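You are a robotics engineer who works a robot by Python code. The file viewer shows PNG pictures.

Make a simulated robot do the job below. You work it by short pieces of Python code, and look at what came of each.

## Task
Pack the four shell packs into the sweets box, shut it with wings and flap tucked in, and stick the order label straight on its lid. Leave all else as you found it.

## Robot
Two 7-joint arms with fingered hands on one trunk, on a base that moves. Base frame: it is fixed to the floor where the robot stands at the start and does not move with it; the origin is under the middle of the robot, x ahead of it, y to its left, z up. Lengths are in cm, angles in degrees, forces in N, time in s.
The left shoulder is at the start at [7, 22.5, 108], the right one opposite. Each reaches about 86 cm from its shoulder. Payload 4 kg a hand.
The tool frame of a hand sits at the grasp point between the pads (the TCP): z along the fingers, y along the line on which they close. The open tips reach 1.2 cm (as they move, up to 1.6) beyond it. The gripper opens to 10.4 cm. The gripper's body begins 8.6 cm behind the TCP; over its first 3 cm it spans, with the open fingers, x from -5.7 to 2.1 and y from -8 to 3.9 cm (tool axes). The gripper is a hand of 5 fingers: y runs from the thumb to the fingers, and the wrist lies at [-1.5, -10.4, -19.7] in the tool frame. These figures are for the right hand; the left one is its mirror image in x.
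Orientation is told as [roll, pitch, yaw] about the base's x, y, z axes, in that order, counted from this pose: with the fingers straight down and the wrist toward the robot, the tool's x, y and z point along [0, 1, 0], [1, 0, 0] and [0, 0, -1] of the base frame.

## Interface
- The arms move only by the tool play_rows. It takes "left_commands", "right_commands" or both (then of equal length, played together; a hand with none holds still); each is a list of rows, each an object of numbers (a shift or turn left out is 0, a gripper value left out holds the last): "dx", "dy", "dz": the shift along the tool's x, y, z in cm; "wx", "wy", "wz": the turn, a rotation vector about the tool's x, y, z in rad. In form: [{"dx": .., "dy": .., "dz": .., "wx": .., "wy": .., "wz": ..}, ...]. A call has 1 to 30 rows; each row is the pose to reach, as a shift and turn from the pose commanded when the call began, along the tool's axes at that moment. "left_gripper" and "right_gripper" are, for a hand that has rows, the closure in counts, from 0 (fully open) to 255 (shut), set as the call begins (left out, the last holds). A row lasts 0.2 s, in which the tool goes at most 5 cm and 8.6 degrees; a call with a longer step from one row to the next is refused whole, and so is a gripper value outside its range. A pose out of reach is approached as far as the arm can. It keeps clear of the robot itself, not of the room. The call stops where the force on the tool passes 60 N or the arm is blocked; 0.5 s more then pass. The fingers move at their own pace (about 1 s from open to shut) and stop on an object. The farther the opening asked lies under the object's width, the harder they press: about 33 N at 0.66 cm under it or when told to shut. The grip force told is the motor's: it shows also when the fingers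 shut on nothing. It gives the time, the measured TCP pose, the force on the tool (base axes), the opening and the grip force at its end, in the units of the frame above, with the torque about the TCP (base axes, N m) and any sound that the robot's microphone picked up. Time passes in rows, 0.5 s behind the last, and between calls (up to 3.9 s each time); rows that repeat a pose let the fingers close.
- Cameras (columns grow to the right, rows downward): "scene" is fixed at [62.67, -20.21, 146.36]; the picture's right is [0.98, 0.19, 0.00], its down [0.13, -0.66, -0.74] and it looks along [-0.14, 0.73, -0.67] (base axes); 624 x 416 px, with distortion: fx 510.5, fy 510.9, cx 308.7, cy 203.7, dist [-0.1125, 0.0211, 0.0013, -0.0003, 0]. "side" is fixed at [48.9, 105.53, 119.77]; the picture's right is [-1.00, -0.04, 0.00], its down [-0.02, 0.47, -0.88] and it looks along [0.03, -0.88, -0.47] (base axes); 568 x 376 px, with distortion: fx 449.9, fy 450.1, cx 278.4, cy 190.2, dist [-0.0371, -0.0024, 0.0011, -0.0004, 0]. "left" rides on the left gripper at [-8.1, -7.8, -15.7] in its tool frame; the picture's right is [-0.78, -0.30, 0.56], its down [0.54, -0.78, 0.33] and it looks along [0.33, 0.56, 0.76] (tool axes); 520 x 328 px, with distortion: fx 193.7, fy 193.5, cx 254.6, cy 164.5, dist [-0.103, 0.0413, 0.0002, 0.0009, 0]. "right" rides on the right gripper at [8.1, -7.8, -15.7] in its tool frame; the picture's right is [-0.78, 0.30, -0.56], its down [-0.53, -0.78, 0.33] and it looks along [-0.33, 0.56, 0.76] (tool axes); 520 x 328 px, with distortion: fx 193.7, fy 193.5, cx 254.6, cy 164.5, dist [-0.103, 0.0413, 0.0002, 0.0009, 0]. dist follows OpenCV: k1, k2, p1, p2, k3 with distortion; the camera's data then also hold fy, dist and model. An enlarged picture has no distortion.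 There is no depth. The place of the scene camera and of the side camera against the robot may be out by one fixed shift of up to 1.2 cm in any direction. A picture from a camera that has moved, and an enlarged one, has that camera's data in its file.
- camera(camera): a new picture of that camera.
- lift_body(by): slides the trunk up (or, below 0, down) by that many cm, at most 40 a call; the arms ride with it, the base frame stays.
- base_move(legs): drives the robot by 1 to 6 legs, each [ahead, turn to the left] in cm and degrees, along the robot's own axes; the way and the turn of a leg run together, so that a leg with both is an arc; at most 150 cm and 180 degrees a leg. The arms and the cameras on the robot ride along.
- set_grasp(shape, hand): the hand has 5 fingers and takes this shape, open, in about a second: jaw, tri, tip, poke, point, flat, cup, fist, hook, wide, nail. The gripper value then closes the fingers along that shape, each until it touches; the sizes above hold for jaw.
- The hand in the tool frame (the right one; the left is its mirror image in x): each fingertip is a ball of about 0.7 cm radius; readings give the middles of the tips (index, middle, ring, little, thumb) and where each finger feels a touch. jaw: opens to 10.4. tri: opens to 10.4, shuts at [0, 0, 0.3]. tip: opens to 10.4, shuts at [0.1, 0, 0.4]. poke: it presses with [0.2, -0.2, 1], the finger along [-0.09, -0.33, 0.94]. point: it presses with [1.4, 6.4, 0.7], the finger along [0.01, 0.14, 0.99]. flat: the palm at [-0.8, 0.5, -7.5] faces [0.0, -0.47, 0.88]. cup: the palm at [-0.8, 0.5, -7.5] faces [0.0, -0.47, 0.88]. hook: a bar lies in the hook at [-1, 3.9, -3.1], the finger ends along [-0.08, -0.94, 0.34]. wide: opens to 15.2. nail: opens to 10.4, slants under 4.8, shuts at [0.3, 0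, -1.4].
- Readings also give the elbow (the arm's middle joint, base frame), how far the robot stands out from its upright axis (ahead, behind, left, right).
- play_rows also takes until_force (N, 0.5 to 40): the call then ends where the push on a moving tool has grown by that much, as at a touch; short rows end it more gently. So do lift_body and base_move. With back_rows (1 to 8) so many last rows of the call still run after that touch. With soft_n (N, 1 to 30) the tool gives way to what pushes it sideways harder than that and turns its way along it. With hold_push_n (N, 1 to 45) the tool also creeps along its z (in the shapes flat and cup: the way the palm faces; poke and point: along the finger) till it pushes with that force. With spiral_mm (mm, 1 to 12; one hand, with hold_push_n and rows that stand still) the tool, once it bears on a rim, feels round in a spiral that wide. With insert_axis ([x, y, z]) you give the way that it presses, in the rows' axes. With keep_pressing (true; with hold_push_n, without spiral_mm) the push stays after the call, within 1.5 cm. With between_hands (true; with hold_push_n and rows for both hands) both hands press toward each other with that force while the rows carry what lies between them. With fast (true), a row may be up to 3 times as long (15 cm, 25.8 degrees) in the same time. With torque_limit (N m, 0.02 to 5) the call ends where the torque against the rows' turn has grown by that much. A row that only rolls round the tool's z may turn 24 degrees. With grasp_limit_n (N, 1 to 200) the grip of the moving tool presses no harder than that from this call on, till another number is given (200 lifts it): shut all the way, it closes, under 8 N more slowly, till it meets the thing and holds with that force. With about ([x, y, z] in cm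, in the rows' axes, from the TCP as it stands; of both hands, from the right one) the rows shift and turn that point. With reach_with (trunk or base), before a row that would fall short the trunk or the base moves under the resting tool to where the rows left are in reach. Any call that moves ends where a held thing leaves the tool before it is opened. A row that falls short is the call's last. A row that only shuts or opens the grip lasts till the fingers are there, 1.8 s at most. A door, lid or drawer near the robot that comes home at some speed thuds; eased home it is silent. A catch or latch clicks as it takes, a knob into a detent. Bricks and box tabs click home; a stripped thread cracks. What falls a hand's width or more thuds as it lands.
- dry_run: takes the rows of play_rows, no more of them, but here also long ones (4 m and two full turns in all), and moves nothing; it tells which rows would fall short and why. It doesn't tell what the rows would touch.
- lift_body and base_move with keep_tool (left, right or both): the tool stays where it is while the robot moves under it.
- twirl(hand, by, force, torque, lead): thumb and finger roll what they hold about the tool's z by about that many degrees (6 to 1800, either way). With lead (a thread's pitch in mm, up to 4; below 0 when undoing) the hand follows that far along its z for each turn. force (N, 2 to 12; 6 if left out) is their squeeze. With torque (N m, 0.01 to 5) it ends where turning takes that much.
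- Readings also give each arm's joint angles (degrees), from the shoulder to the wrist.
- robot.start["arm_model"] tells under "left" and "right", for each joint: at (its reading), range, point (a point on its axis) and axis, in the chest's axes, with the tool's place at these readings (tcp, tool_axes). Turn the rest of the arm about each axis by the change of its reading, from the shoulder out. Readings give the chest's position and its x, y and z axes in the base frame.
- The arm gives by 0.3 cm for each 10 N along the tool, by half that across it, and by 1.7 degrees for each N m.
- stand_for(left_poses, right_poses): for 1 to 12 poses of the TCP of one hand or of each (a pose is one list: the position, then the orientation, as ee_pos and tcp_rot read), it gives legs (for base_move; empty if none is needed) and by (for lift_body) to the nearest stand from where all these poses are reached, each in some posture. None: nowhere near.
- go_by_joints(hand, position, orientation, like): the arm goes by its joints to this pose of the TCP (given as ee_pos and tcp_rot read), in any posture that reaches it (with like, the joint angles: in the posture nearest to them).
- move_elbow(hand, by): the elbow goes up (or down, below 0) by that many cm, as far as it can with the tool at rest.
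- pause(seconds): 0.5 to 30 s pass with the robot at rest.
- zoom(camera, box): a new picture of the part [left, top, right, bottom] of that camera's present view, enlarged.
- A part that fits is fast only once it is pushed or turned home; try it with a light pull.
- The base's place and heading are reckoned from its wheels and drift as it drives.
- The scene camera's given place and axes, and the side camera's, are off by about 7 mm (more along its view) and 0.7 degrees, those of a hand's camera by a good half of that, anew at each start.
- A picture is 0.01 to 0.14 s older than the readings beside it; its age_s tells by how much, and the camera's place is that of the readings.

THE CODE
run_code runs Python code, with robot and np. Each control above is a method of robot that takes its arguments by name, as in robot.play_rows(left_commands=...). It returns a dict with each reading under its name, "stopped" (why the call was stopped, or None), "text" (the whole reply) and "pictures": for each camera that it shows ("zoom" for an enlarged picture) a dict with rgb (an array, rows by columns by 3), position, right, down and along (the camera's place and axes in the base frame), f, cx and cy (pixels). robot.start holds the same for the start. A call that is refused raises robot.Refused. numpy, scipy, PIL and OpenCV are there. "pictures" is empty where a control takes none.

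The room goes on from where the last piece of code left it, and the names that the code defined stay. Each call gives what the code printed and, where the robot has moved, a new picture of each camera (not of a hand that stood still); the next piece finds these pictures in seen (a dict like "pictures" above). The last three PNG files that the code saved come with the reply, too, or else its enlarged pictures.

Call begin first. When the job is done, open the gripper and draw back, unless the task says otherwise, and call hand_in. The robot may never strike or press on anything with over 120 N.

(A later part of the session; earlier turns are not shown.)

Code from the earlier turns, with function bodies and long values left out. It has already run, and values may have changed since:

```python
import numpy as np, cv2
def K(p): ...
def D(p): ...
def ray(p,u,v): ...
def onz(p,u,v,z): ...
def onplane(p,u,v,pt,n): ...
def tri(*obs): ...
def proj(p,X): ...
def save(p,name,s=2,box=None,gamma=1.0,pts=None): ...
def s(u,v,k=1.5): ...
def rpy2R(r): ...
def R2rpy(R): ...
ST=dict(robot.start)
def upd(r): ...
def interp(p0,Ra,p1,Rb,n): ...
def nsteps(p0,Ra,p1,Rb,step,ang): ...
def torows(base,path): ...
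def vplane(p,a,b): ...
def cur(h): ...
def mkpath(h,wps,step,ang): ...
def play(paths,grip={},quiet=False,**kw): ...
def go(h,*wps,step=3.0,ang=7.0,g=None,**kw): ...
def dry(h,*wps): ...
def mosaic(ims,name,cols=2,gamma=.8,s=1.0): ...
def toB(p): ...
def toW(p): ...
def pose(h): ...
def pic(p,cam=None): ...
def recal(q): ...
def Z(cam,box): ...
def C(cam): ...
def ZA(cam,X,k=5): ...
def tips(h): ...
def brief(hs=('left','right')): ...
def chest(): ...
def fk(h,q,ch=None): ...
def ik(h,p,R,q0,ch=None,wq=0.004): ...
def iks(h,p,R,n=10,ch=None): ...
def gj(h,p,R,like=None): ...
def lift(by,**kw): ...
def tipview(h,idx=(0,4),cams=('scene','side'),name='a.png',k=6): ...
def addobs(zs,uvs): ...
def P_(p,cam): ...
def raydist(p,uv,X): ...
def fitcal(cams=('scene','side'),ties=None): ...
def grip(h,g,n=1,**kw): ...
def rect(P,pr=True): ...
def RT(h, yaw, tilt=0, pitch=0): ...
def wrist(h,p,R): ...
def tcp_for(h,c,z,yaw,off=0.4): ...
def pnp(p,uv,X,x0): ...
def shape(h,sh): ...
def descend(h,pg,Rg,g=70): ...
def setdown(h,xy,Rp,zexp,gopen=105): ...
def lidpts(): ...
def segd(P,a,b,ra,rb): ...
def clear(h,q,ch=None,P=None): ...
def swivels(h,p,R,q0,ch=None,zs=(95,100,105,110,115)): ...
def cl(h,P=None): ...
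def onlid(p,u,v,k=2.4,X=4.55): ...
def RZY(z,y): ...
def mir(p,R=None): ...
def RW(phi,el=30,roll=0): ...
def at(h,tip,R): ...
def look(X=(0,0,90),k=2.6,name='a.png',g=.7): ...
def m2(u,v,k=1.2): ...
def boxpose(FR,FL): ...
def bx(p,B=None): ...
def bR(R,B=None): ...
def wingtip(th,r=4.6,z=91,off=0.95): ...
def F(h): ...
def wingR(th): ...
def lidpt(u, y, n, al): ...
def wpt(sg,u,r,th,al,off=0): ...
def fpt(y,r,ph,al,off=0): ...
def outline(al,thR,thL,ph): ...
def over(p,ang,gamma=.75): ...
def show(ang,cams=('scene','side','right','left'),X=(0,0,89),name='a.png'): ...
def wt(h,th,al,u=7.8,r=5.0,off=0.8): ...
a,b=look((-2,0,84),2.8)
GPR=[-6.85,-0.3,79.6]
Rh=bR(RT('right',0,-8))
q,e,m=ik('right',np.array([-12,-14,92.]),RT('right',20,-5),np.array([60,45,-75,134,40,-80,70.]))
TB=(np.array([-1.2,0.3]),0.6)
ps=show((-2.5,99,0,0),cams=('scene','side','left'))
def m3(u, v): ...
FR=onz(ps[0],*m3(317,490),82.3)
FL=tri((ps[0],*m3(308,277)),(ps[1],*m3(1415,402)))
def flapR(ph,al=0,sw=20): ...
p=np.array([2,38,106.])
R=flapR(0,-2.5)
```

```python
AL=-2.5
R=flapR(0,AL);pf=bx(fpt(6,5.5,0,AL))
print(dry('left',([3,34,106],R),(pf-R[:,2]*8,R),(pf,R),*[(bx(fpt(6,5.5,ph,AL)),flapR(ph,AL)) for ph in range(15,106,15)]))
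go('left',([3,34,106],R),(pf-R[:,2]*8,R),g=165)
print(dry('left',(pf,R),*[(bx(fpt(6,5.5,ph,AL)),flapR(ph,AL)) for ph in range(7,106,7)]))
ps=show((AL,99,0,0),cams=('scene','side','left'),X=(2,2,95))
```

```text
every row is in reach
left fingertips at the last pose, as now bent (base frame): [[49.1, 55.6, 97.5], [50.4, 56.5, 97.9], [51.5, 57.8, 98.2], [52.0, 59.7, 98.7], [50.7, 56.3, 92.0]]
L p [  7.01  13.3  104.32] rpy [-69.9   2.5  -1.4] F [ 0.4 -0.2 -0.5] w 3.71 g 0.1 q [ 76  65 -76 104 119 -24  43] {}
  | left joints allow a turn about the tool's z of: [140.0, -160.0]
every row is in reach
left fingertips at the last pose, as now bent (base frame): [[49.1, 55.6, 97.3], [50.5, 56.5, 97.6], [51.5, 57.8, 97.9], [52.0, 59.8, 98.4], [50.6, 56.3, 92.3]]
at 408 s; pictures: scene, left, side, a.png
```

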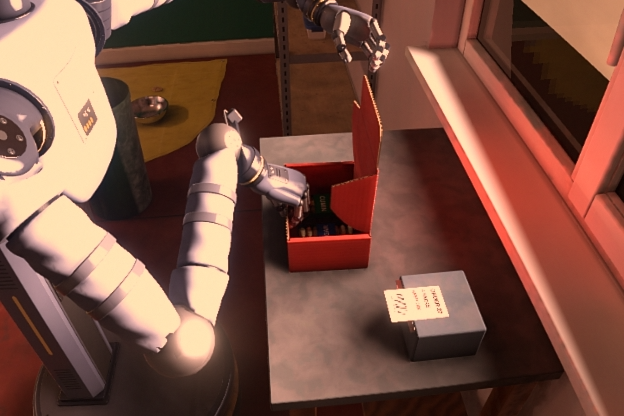

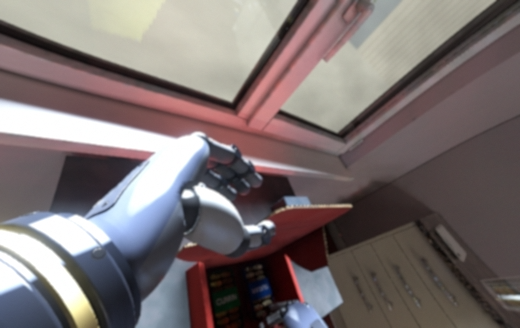

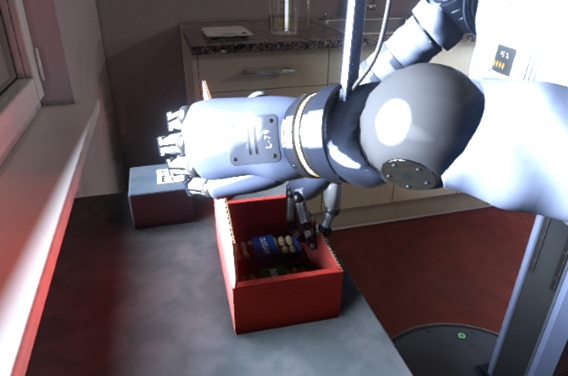

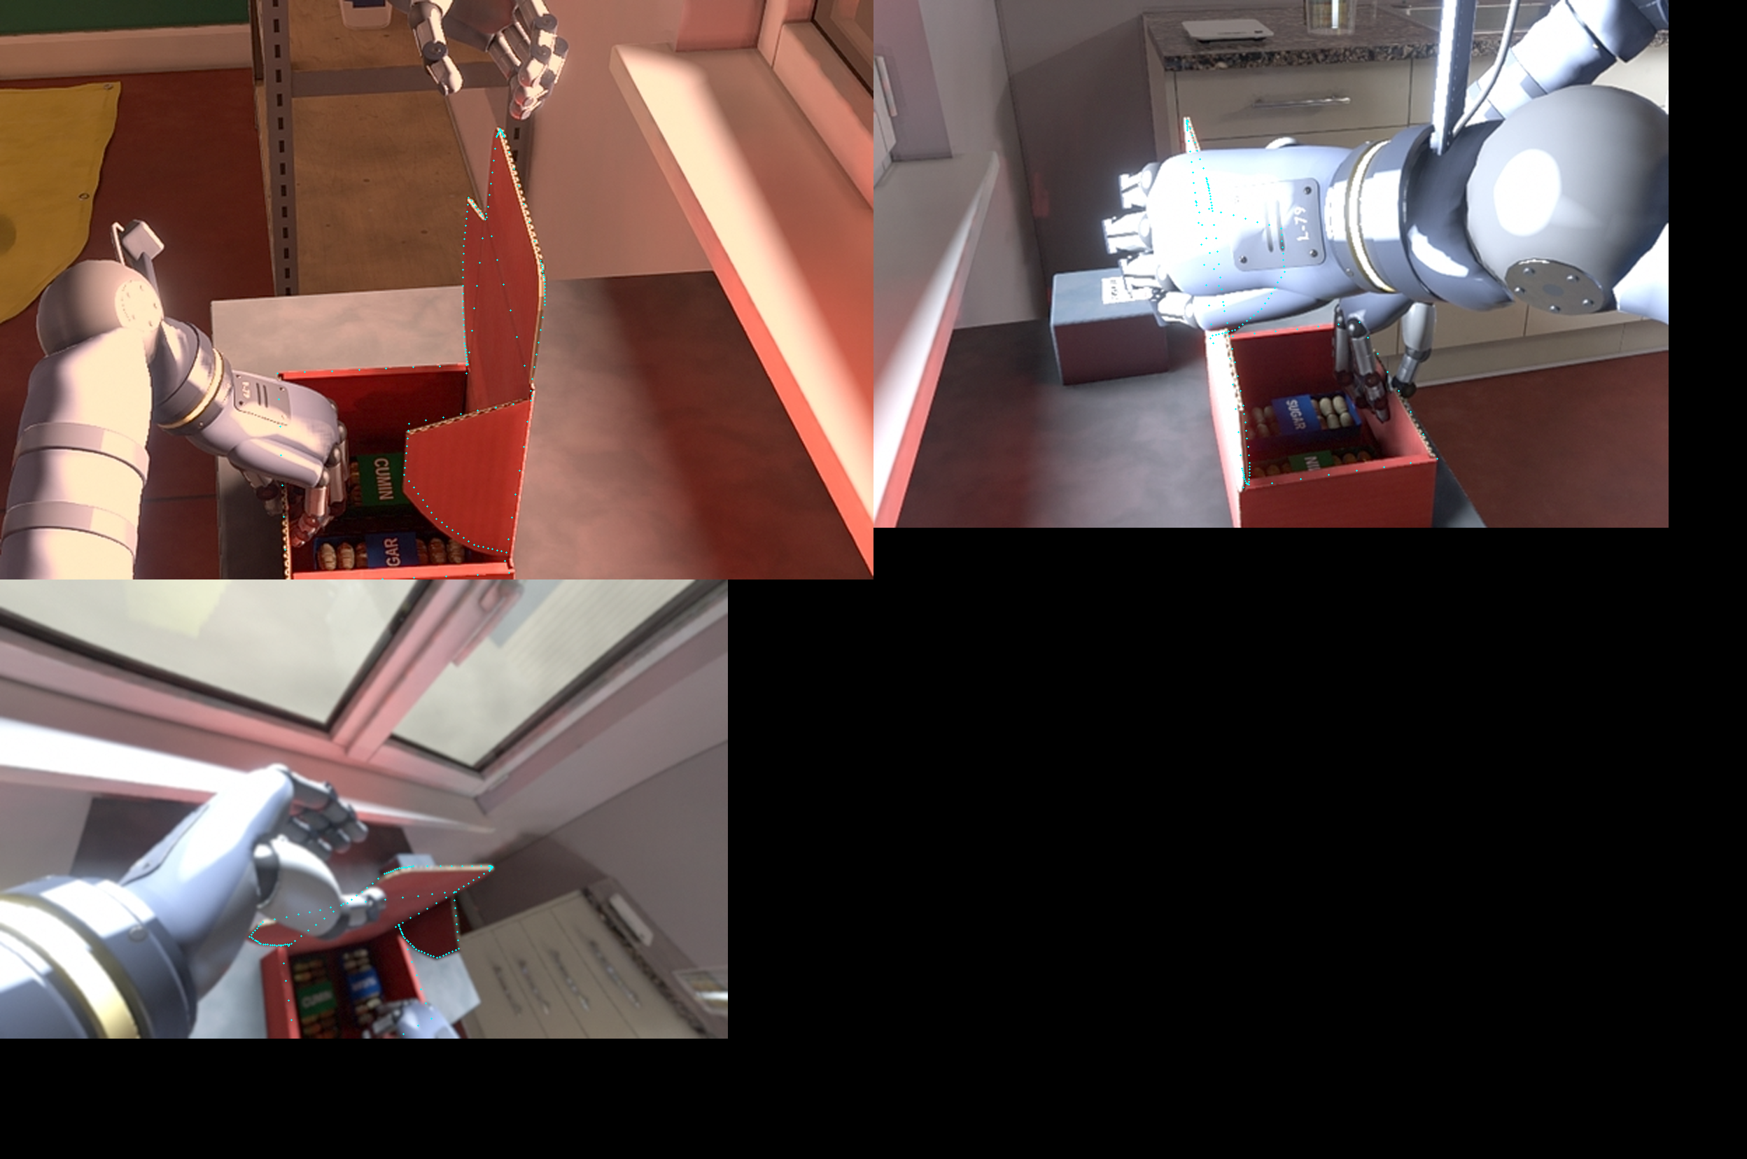

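```python
go('left',(pf,R),step=1,until_force=3)
assert not ST['stopped']
grip('left',255,n=7,grasp_limit_n=20)
def fp(ph,al): return (bx(fpt(6,5.5,ph,al)),flapR(ph,al))
go('left',*[fp(ph,np.interp(ph,[0,25,100],[AL,3,3])) for ph in range(5,51,5)],step=0.6,ang=3,until_force=12)
print(F('right'),ST['left_torque'])
ps=show((3,99,0,50),cams=('scene','side','left','right'),X=(2,2,95))
```

```text
L p [  6.7    5.75 101.66] rpy [-69.9   2.4  -1.5] F [ 0.7 -0.   0.4] w 3.71 g 0.1 q [ 82  56 -90 107  92 -13  72] {}
  | left joints allow a turn about the tool's z of: [0.0, -160.0]
L p [  6.85   5.72 101.46] rpy [-70.    2.3  -1.6] F [-0.2  1.  -0.2] w 0.0 g 19.8 q [ 82  56 -90 107  92 -13  71] {'left_touch': [[-0.73, 0.21, 0.32], [1.0, 0.13, 0.39], [2.69, -0.15, 0.01], [4.16, -0.08, -1.18], [0.03, -0.2, 0.25]]}
  | left joints allow a turn about the tool's z of: [0.0, -160.0]
L p [  0.67   5.9  100.12] rpy [-70.6 -51.9  -0.9] F [-0.   1.   1.1] w 0.0 g 20.1 q [ 27  50 -44 113  25  15  68] {'left_touch': [[-0.8, 0.56, 0.39], [0.79, -0.18, 0.23], None, None, [-0.2, -0.11, 0.3]]}
STOPPED stopped in row 25 (left hand): the force on the tool changed by as much as was asked; the commanded pose now lies on the row's line, as far along as the tool got
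  | left joints allow a turn about the tool's z of: [360.0, -160.0]
  | stopped in row 25 (left hand): the force on the tool changed by as much as was asked; the commanded pose now lies on the row's line, as far along as the tool got
[-1.7 -0.4  3.3] [-0.06, 0.11, 0.01]
at 421 s; pictures: scene, left, side, a.png
```

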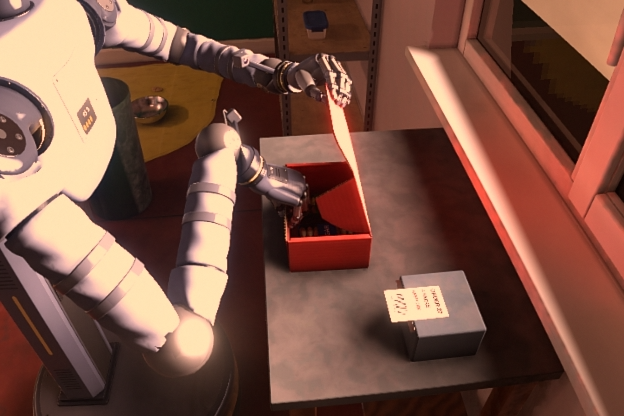

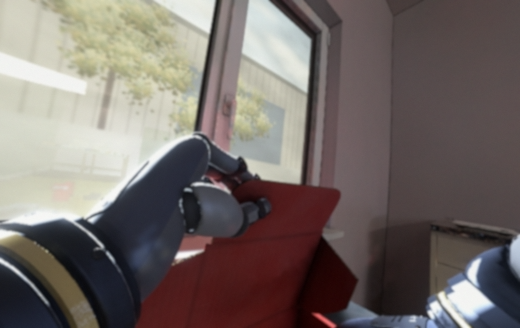

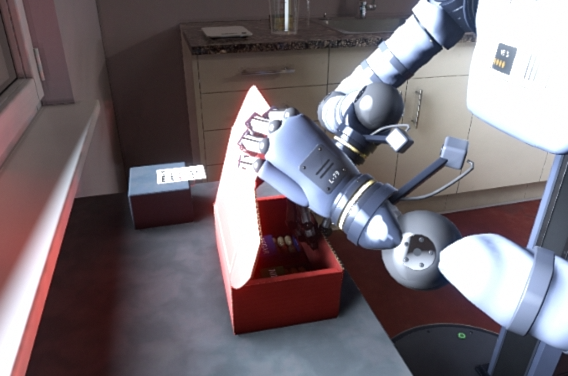

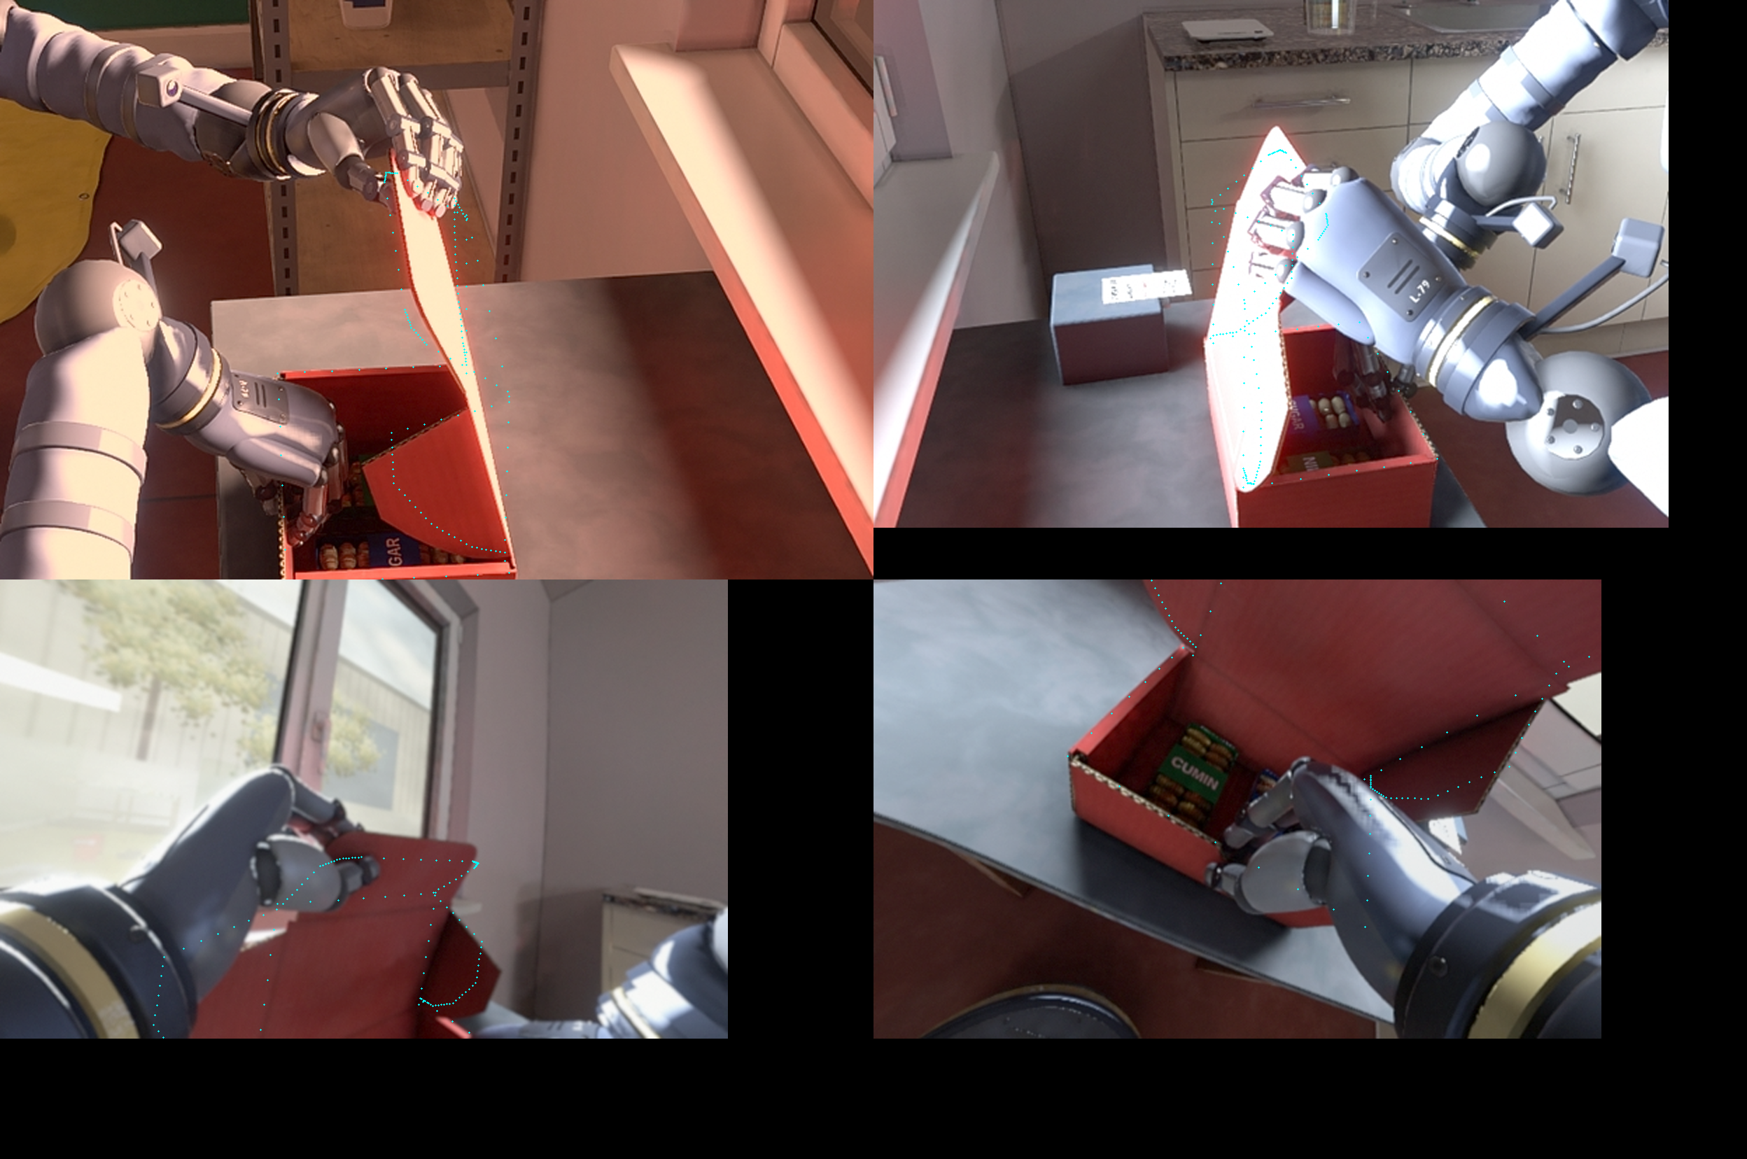

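```python
def fp2(ph,al,h,r=4.8): return (bx(fpt(6,r,ph,al)),flapR(h,0))
print(pose('left')[0],fp2(13,14,52)[0])
print(dry('left',*[fp2(ph,al,h) for ph,al,h in[(16,13,62),(22,11,72),(30,9,82),(42,8,94),(55,7,105),(70,6,118),(80,6,128)]]))
r=go('left',*[fp2(ph,al,h) for ph,al,h in[(15,13,62),(22,11,72),(30,9,82)]],step=0.5,ang=2.5,until_force=14)
print(F('right'),ST['left_torque'])
ps=show((9,99,0,30),cams=('scene','left'),X=(2,2,95))
```

```text
[  0.67   5.9  100.12] [  0.43   6.02 100.02]
every row is in reach
left fingertips at the last pose, as now bent (base frame): [[47.7, 55.2, 96.8], [49.1, 56.3, 97.3], [50.1, 57.5, 97.9], [50.3, 59.3, 98.7], [48.7, 55.7, 95.8]]
L p [ 0.72  5.9  99.85] rpy [-69.8 -81.2  -1.8] F [-1.6 -1.5  0. ] w 0.0 g 19.9 q [ 27  43 -43  99  13  42  55] {'left_touch': [[-0.92, 0.89, 0.37], [0.68, -0.27, 0.22], None, None, [-0.28, -0.08, 0.42]]}
  | left joints allow a turn about the tool's z of: [360.0, -200.0]
[1.  0.3 2.9] [-0.06, 0.31, 0.0]
at 425 s; pictures: scene, left, side, a.png
```

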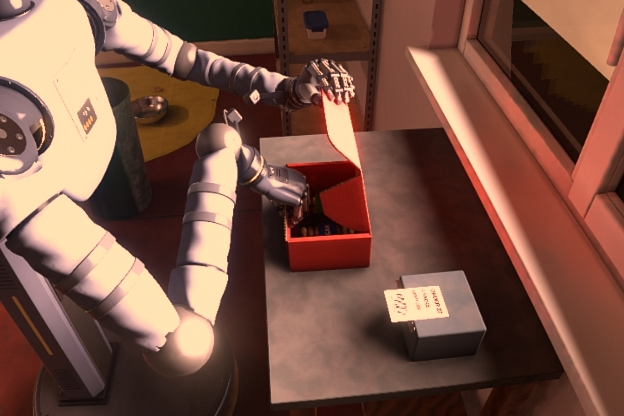

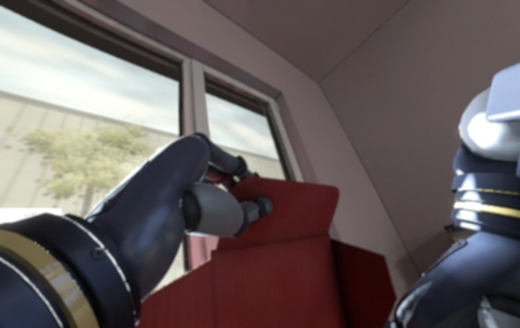

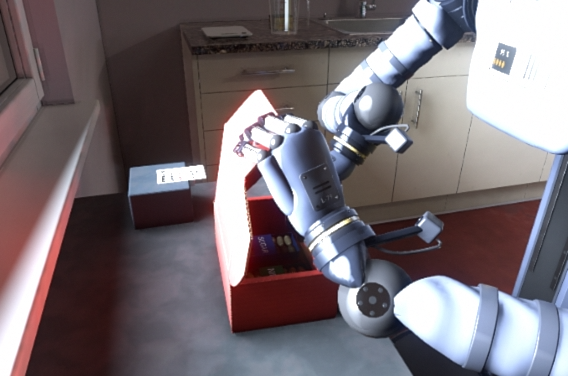

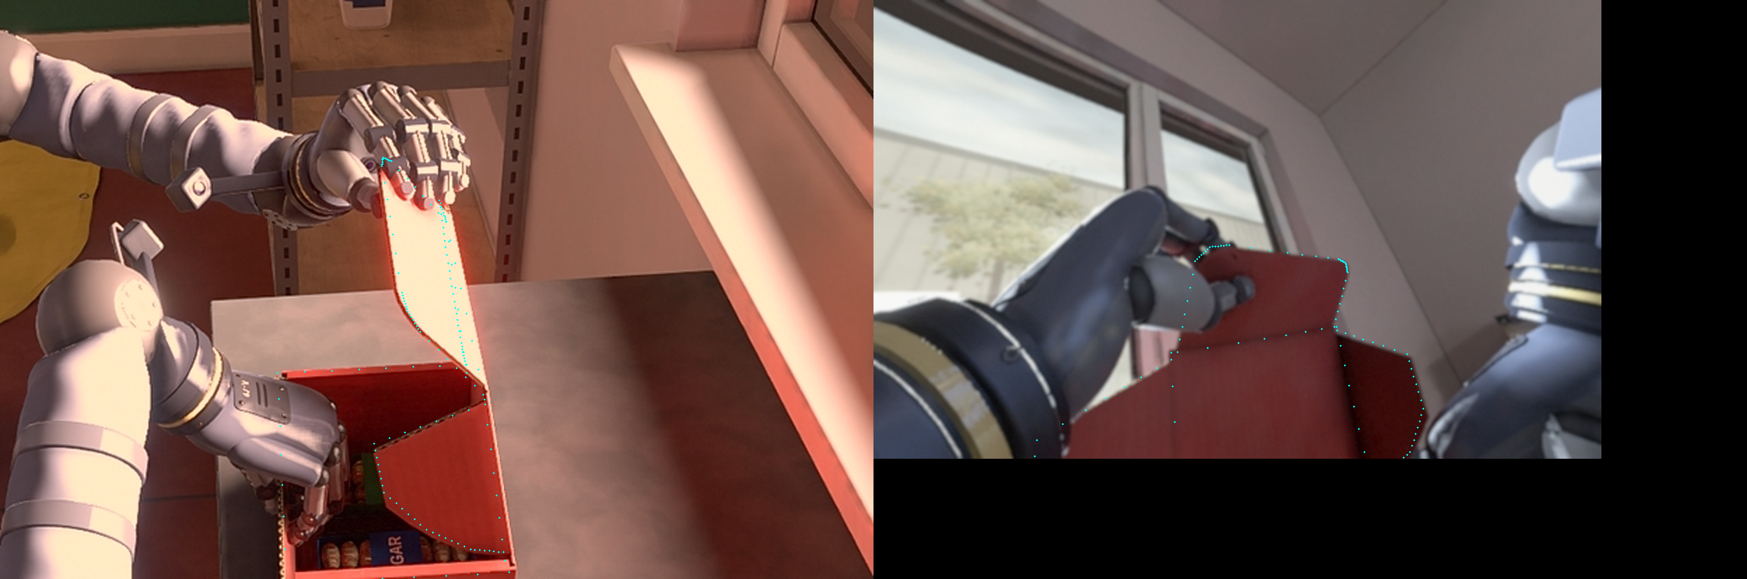

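```python
r=go('left',*[fp2(ph,al,h) for ph,al,h in[(42,8,91),(55,7,100),(68,6,107)]],step=0.5,ang=2.5,until_force=14)
print(F('right'),ST['left_torque'])
ps=show((6,99,0,68),cams=('scene','left'),X=(2,2,95))
if not r['stopped']:
    r=go('left',*[fp2(ph,al,h) for ph,al,h in[(80,5,113),(90,4,118),(100,3,122)]],step=0.5,ang=2.5,until_force=14)
    print(F('right'),ST['left_torque'])
    ps=show((3,99,0,100),cams=('scene','left'),X=(2,2,95),name='b.png')
```

```text
L p [-0.02  5.89 97.38] rpy [110.8 -73.3 177.6] F [-0.3 -0.9 -0.7] w 0.0 g 20.1 q [ 29  35 -43  85   2  66  41] {'left_touch': [[-0.76, 0.77, 0.41], [0.78, -0.17, 0.33], None, None, [-0.16, 0.02, 0.35]]}
  | left joints allow a turn about the tool's z of: [360.0, -230.0]
[1.2 0.9 3.9] [-0.13, 0.25, -0.03]
L p [ 0.59  5.77 95.05] rpy [110.3 -57.9 178.1] F [-1.  -3.6  0.5] w 0.0 g 19.9 q [ 33  29 -44  71  -4  83  32] {'left_touch': [[-0.55, 0.73, 0.44], [0.85, 0.01, 0.43], [2.53, -0.46, -0.23], None, [0.19, 0.0, 0.26]]}
  | left joints allow a turn about the tool's z of: [360.0, -300.0]
[2.4 1.6 2.5] [-0.09, 0.12, -0.01]
at 430 s; pictures: scene, left, side, a.png, b.png
```

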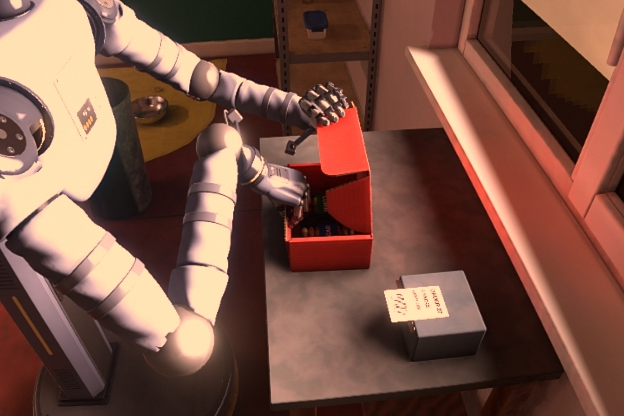

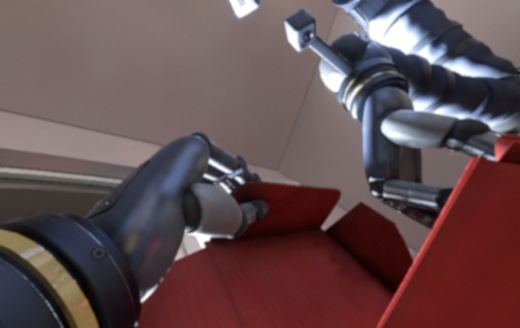

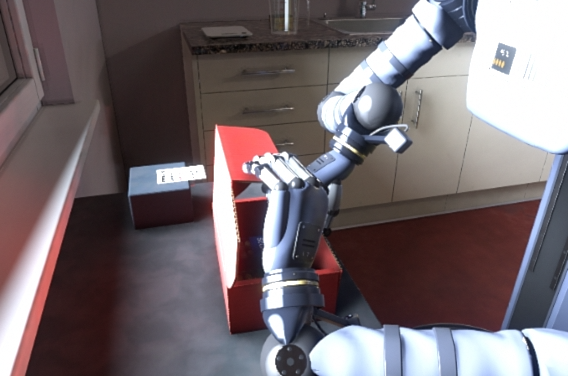

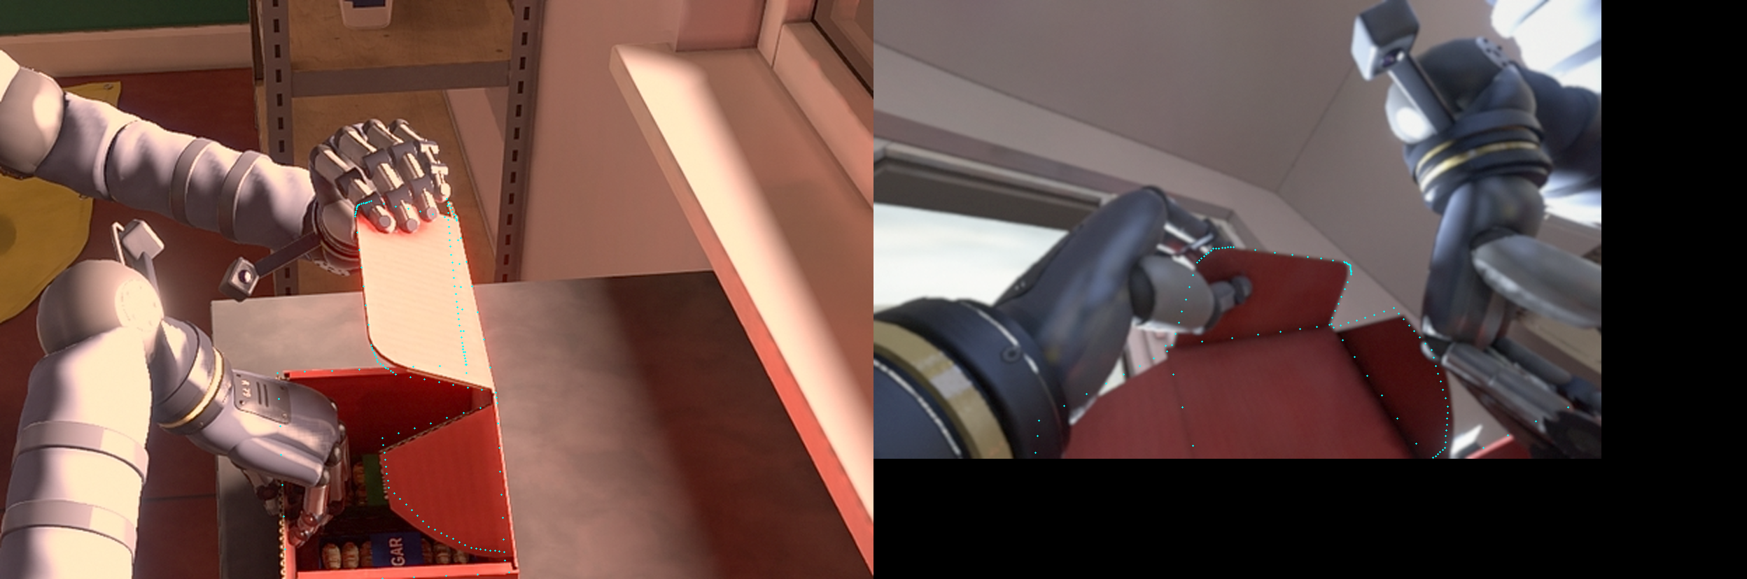

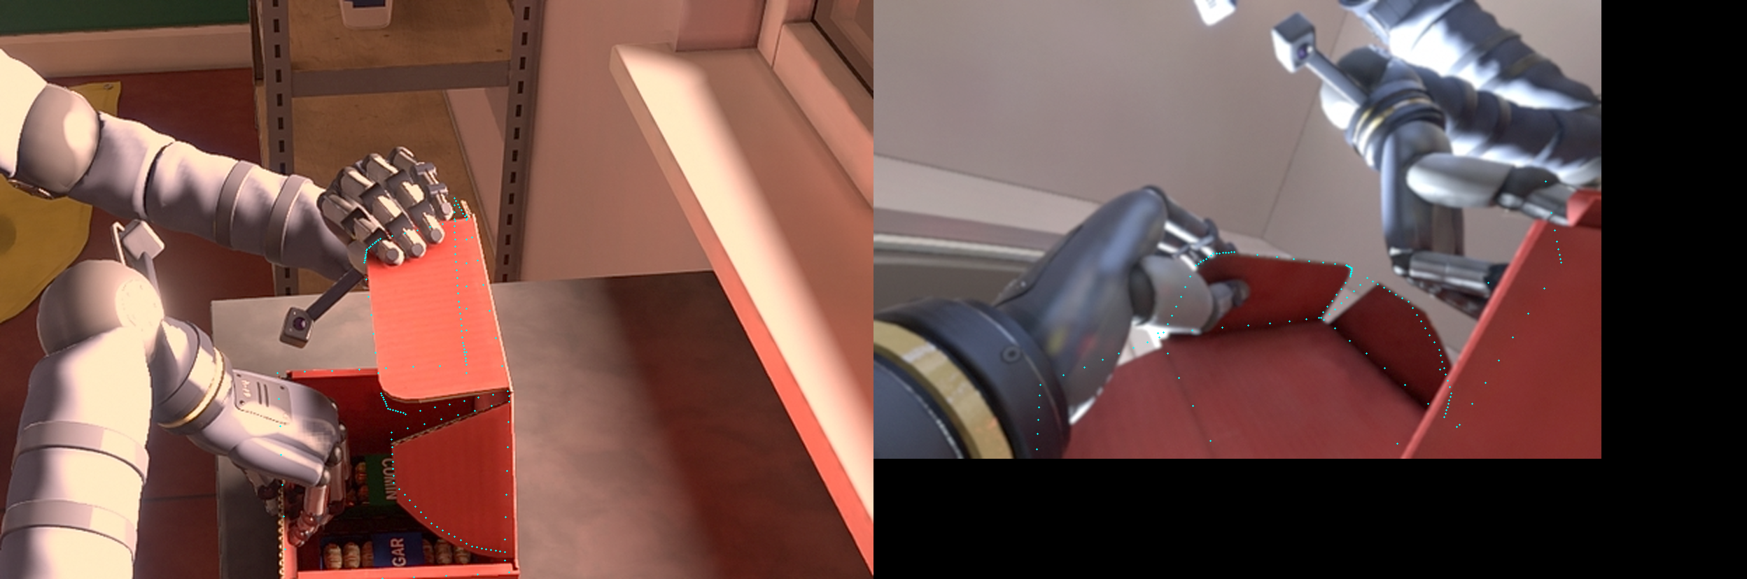

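```python
r=go('left',*[fp2(ph,al,h) for ph,al,h in[(90,1,105),(78,-1,88),(66,-2,70)]],step=0.6,ang=4,until_force=10)
print(ST['left_torque'])
grip('left',150,n=4)
p,R=cur('left');go('left',(p-R[:,2]*4+[0,3,0],R),(p-R[:,2]*4+[0,12,0],R),step=1.5)
a,b=look((0,0,88),2.2)
```

```text
L p [ 2.06  5.87 98.48] rpy [-69.9 -70.3  -1.6] F [ 0.4 -2.5  3. ] w 0.0 g 19.7 q [ 27  44 -44 100  15  34  61] {'left_touch': [[-0.88, 0.18, 0.29], [1.13, 0.02, 0.45], [2.72, -0.14, 0.01], [4.23, -0.2, -1.33], [0.22, -0.3, 0.45]]}
  | left joints allow a turn about the tool's z of: [360.0, -190.0]
[0.12, -0.12, 0.02]
L p [ 2.07  5.86 98.53] rpy [-70.  -70.3  -1.6] F [-0.5  0.1  0.3] w 4.29 g 0.0 q [ 27  44 -44 100  15  34  61] {}
  | left joints allow a turn about the tool's z of: [360.0, -190.0]
L p [ 0.97 21.92 98.83] rpy [-70.  -70.3  -1.6] F [-0.2  0.2 -0.3] w 4.29 g 0.2 q [ 22  62 -38  93  20  55  71] {}
  | left joints allow a turn about the tool's z of: [360.0, -240.0]
at 439 s; pictures: scene, left, side, a.png
```

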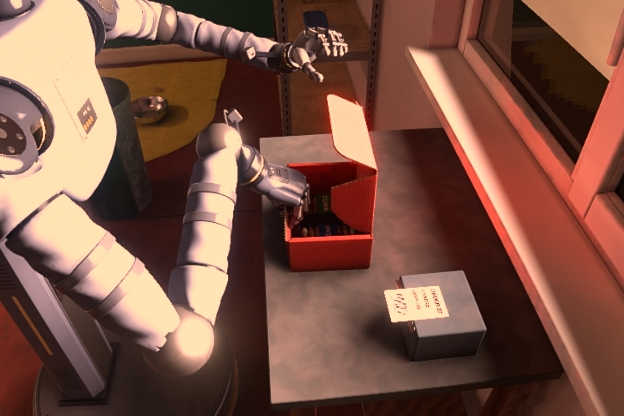

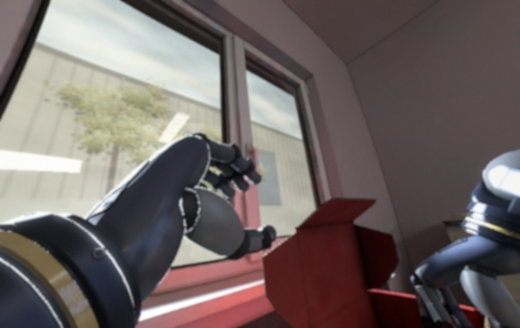

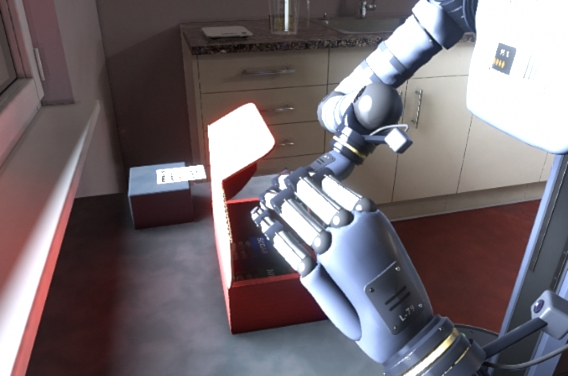

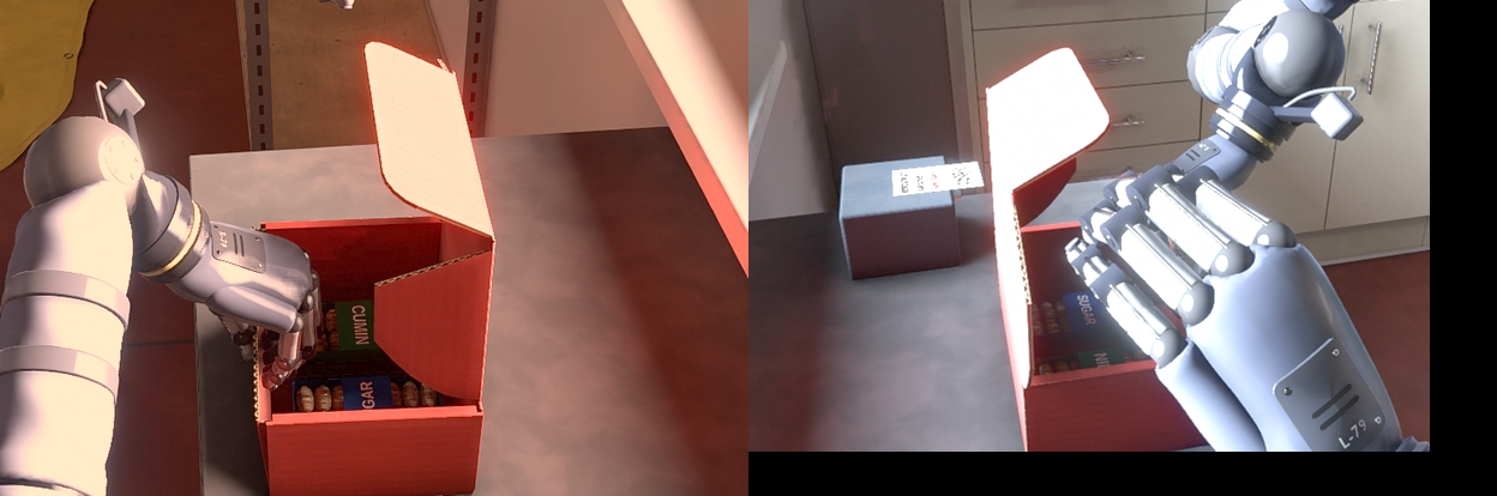

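```python
print(onz(a,*m2(254,425),82.3),onz(a,*m2(260,222),82.3),onz(a,*m2(482,416),82.3))
BOX=boxpose(onz(a,*m2(254,425),82.3),onz(a,*m2(260,222),82.3))
brief(['right'])
p,R=pose('right');go('right',(p-[0,0,0.45],R),step=0.1)
p,R=cur('left');go('left',(p+[0,6,0],R),quiet=True)
shape('left','tri');grip('left',30,n=2,quiet=True)
w0=wt('left',-15,-2,u=8.3,r=4.8)
w=[(w0[0]+[0,9,1],w0[1]),w0]+[wt('left',t,5) for t in range(0,136,15)]
print(dry('left',*w))
go('left',w[0],step=2.5)
go('left',w[1],step=1,until_force=3)
ps=show((-1,99,0,65),cams=('scene','side','left','right'),X=(2,2,92))
```

```text
[ -9.05 -10.57  82.3 ] [-7.52 11.24 82.3 ] [  6.26 -11.12  82.3 ]
box centre [-1.15 -0.17] yaw -4.0 width 21.86
R p [-7.96 -0.01 79.7 ] rpy [ 8.1 -0.3  0.9] F [1.2 1.3 2.5] w 0.01 g 24.7 q [ 38  20 -67 122  11 -96  74] {'right_touch': [[0.66, 0.03, 0.47], [-0.98, -0.08, 0.41], [-2.86, -0.23, 0.05], [-4.28, -0.42, -1.21], [0.01, -0.39, 0.29]]}
  | left joints allow a turn about the tool's z of: [360.0, -240.0]
R p [-7.95  0.01 79.67] rpy [ 8.1 -0.5  0.9] F [-0.   0.2  8.5] w 0.01 g 24.6 q [ 38  20 -67 122  11 -96  74] {'right_touch': [[0.62, -0.12, 0.42], [-1.12, -0.09, 0.43], [-2.7, -0.22, 0.16], [-4.16, -0.41, -1.25], [0.03, -0.4, 0.26]]}
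  | right joints allow a turn about the tool's z of: [30.0, -250.0]
every row is in reach
left fingertips at the last pose, as now bent (base frame): [[50.1, 56.9, 89.8], [49.9, 57.5, 88.2], [42.2, 61.2, 88.8], [41.8, 62.1, 87.9], [40.1, 53.6, 89.1]]
L p [ 3.97 23.56 90.93] rpy [-70.1   0.   -6.2] F [-0.4 -0.1  1.4] w 9.05 g 0.0 q [ 56  70 -75  90 -15  35 160] {}
  | left joints allow a turn about the tool's z of: [100.0, -10.0]
L p [ 3.94 14.3  89.95] rpy [-70.1   0.   -6.2] F [0.  0.1 0.1] w 9.05 g 0.1 q [ 61  64 -83  98 -14  20 160] {}
  | left joints allow a turn about the tool's z of: [120.0, -10.0]
at 451 s; pictures: scene, left, side, a.png
```

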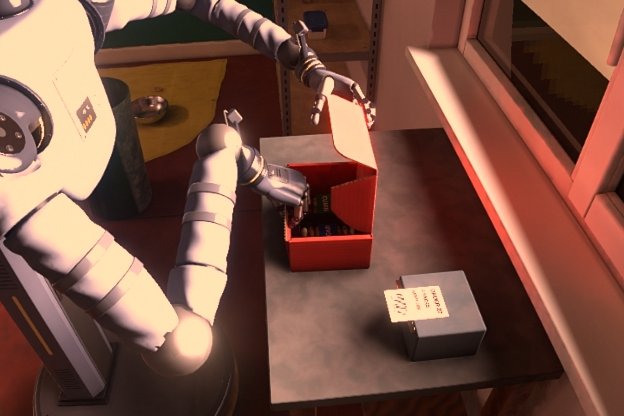

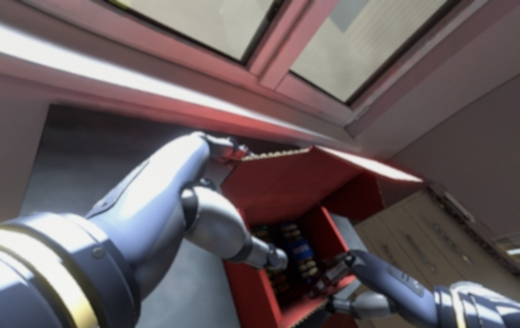

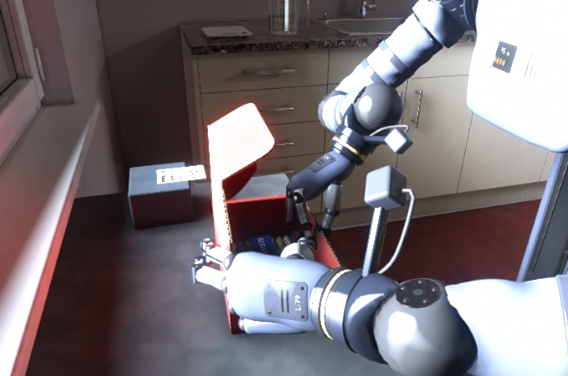

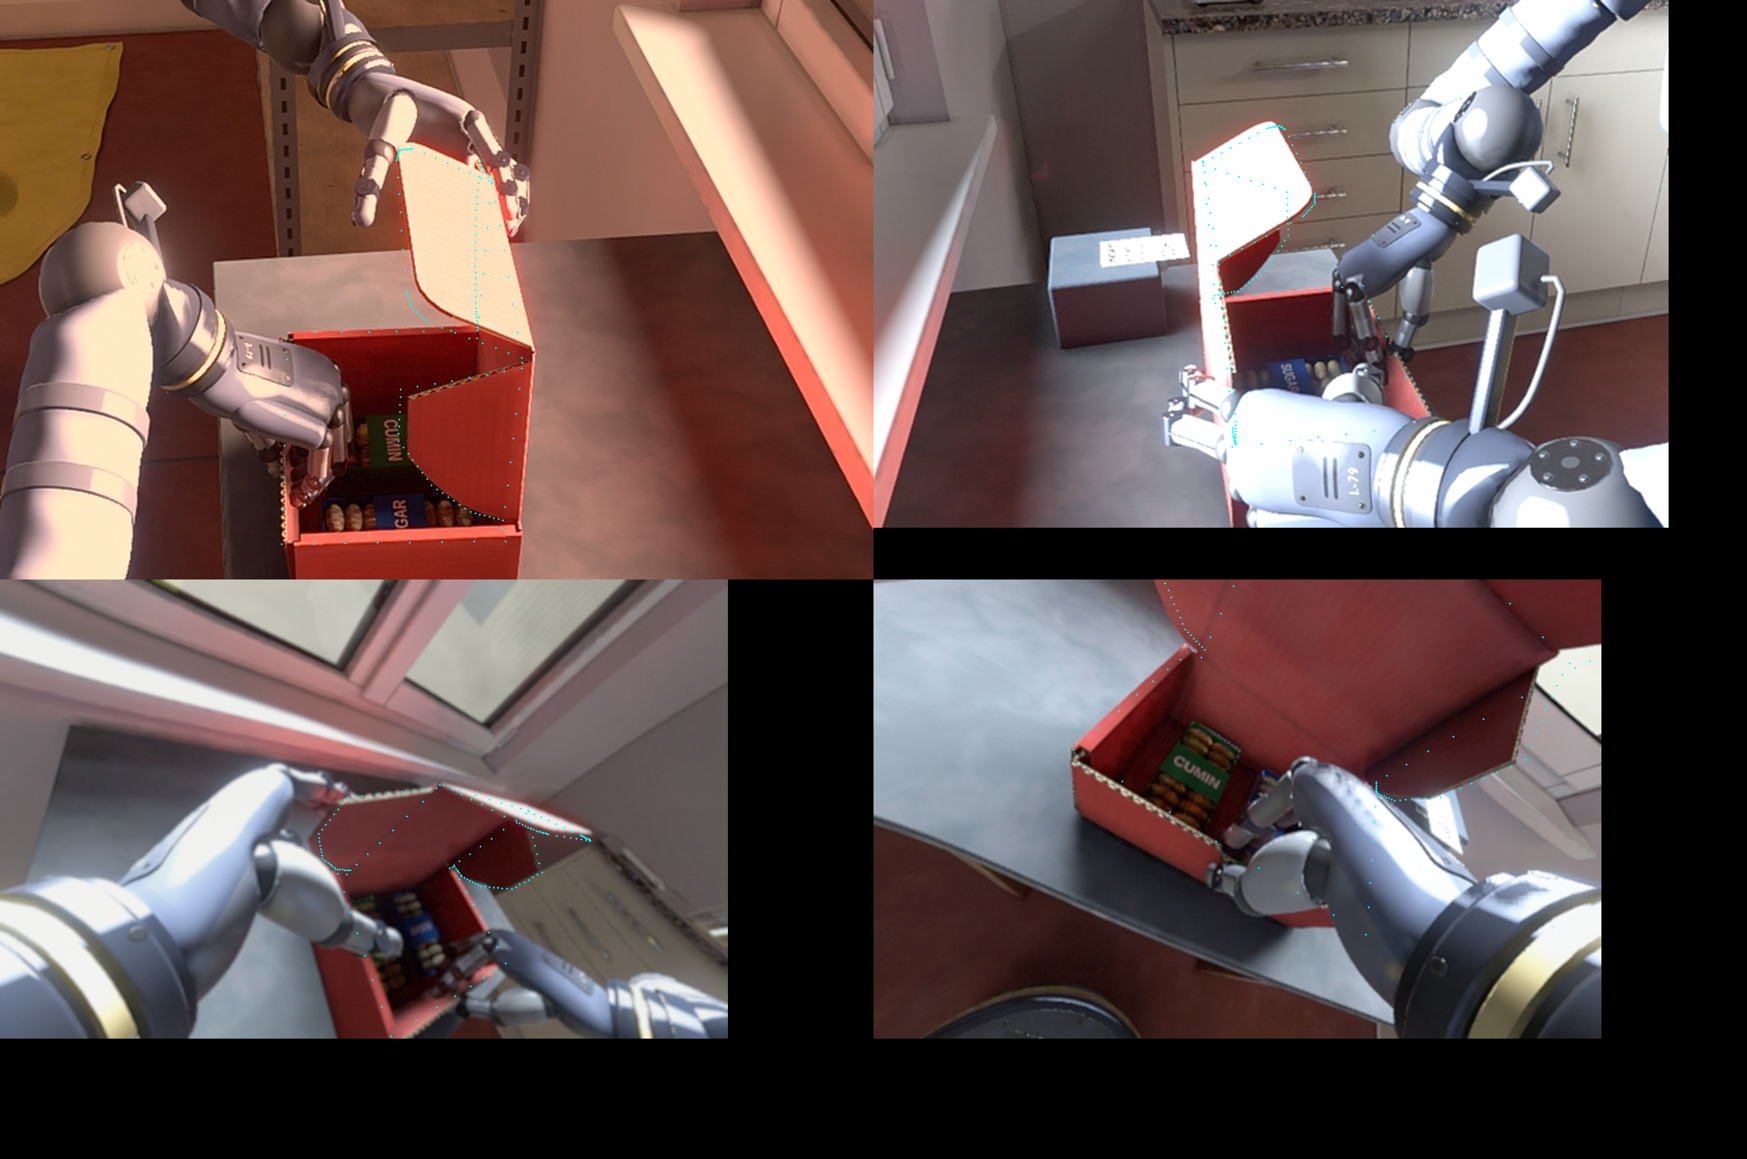

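```python
BOX=(np.array([-0.95,-0.15]),-3.0)
r=go('left',*[wt('left',t,np.interp(t,[-10,0,15,55,90],[-2,-2,7,11,6])) for t in range(-10,91,5)],step=0.6,until_force=8)
print(F('right'))
ps=show((6,99,90,65),cams=('scene','side','left','right'),X=(2,2,92))
```

```text
L p [-4.35 11.06 89.09] rpy [-69.9   0.1  -1. ] F [1.3 2.2 0. ] w 9.04 g 0.0 q [ 43  71 -74 120  -6   1 146] {'left_touch': [[-1.31, 5.63, 1.0], None, None, None, None]}
  | left joints allow a turn about the tool's z of: [360.0, -40.0]
[-0.2 -1.   9. ]
at 457 s; pictures: scene, left, side, a.png
```

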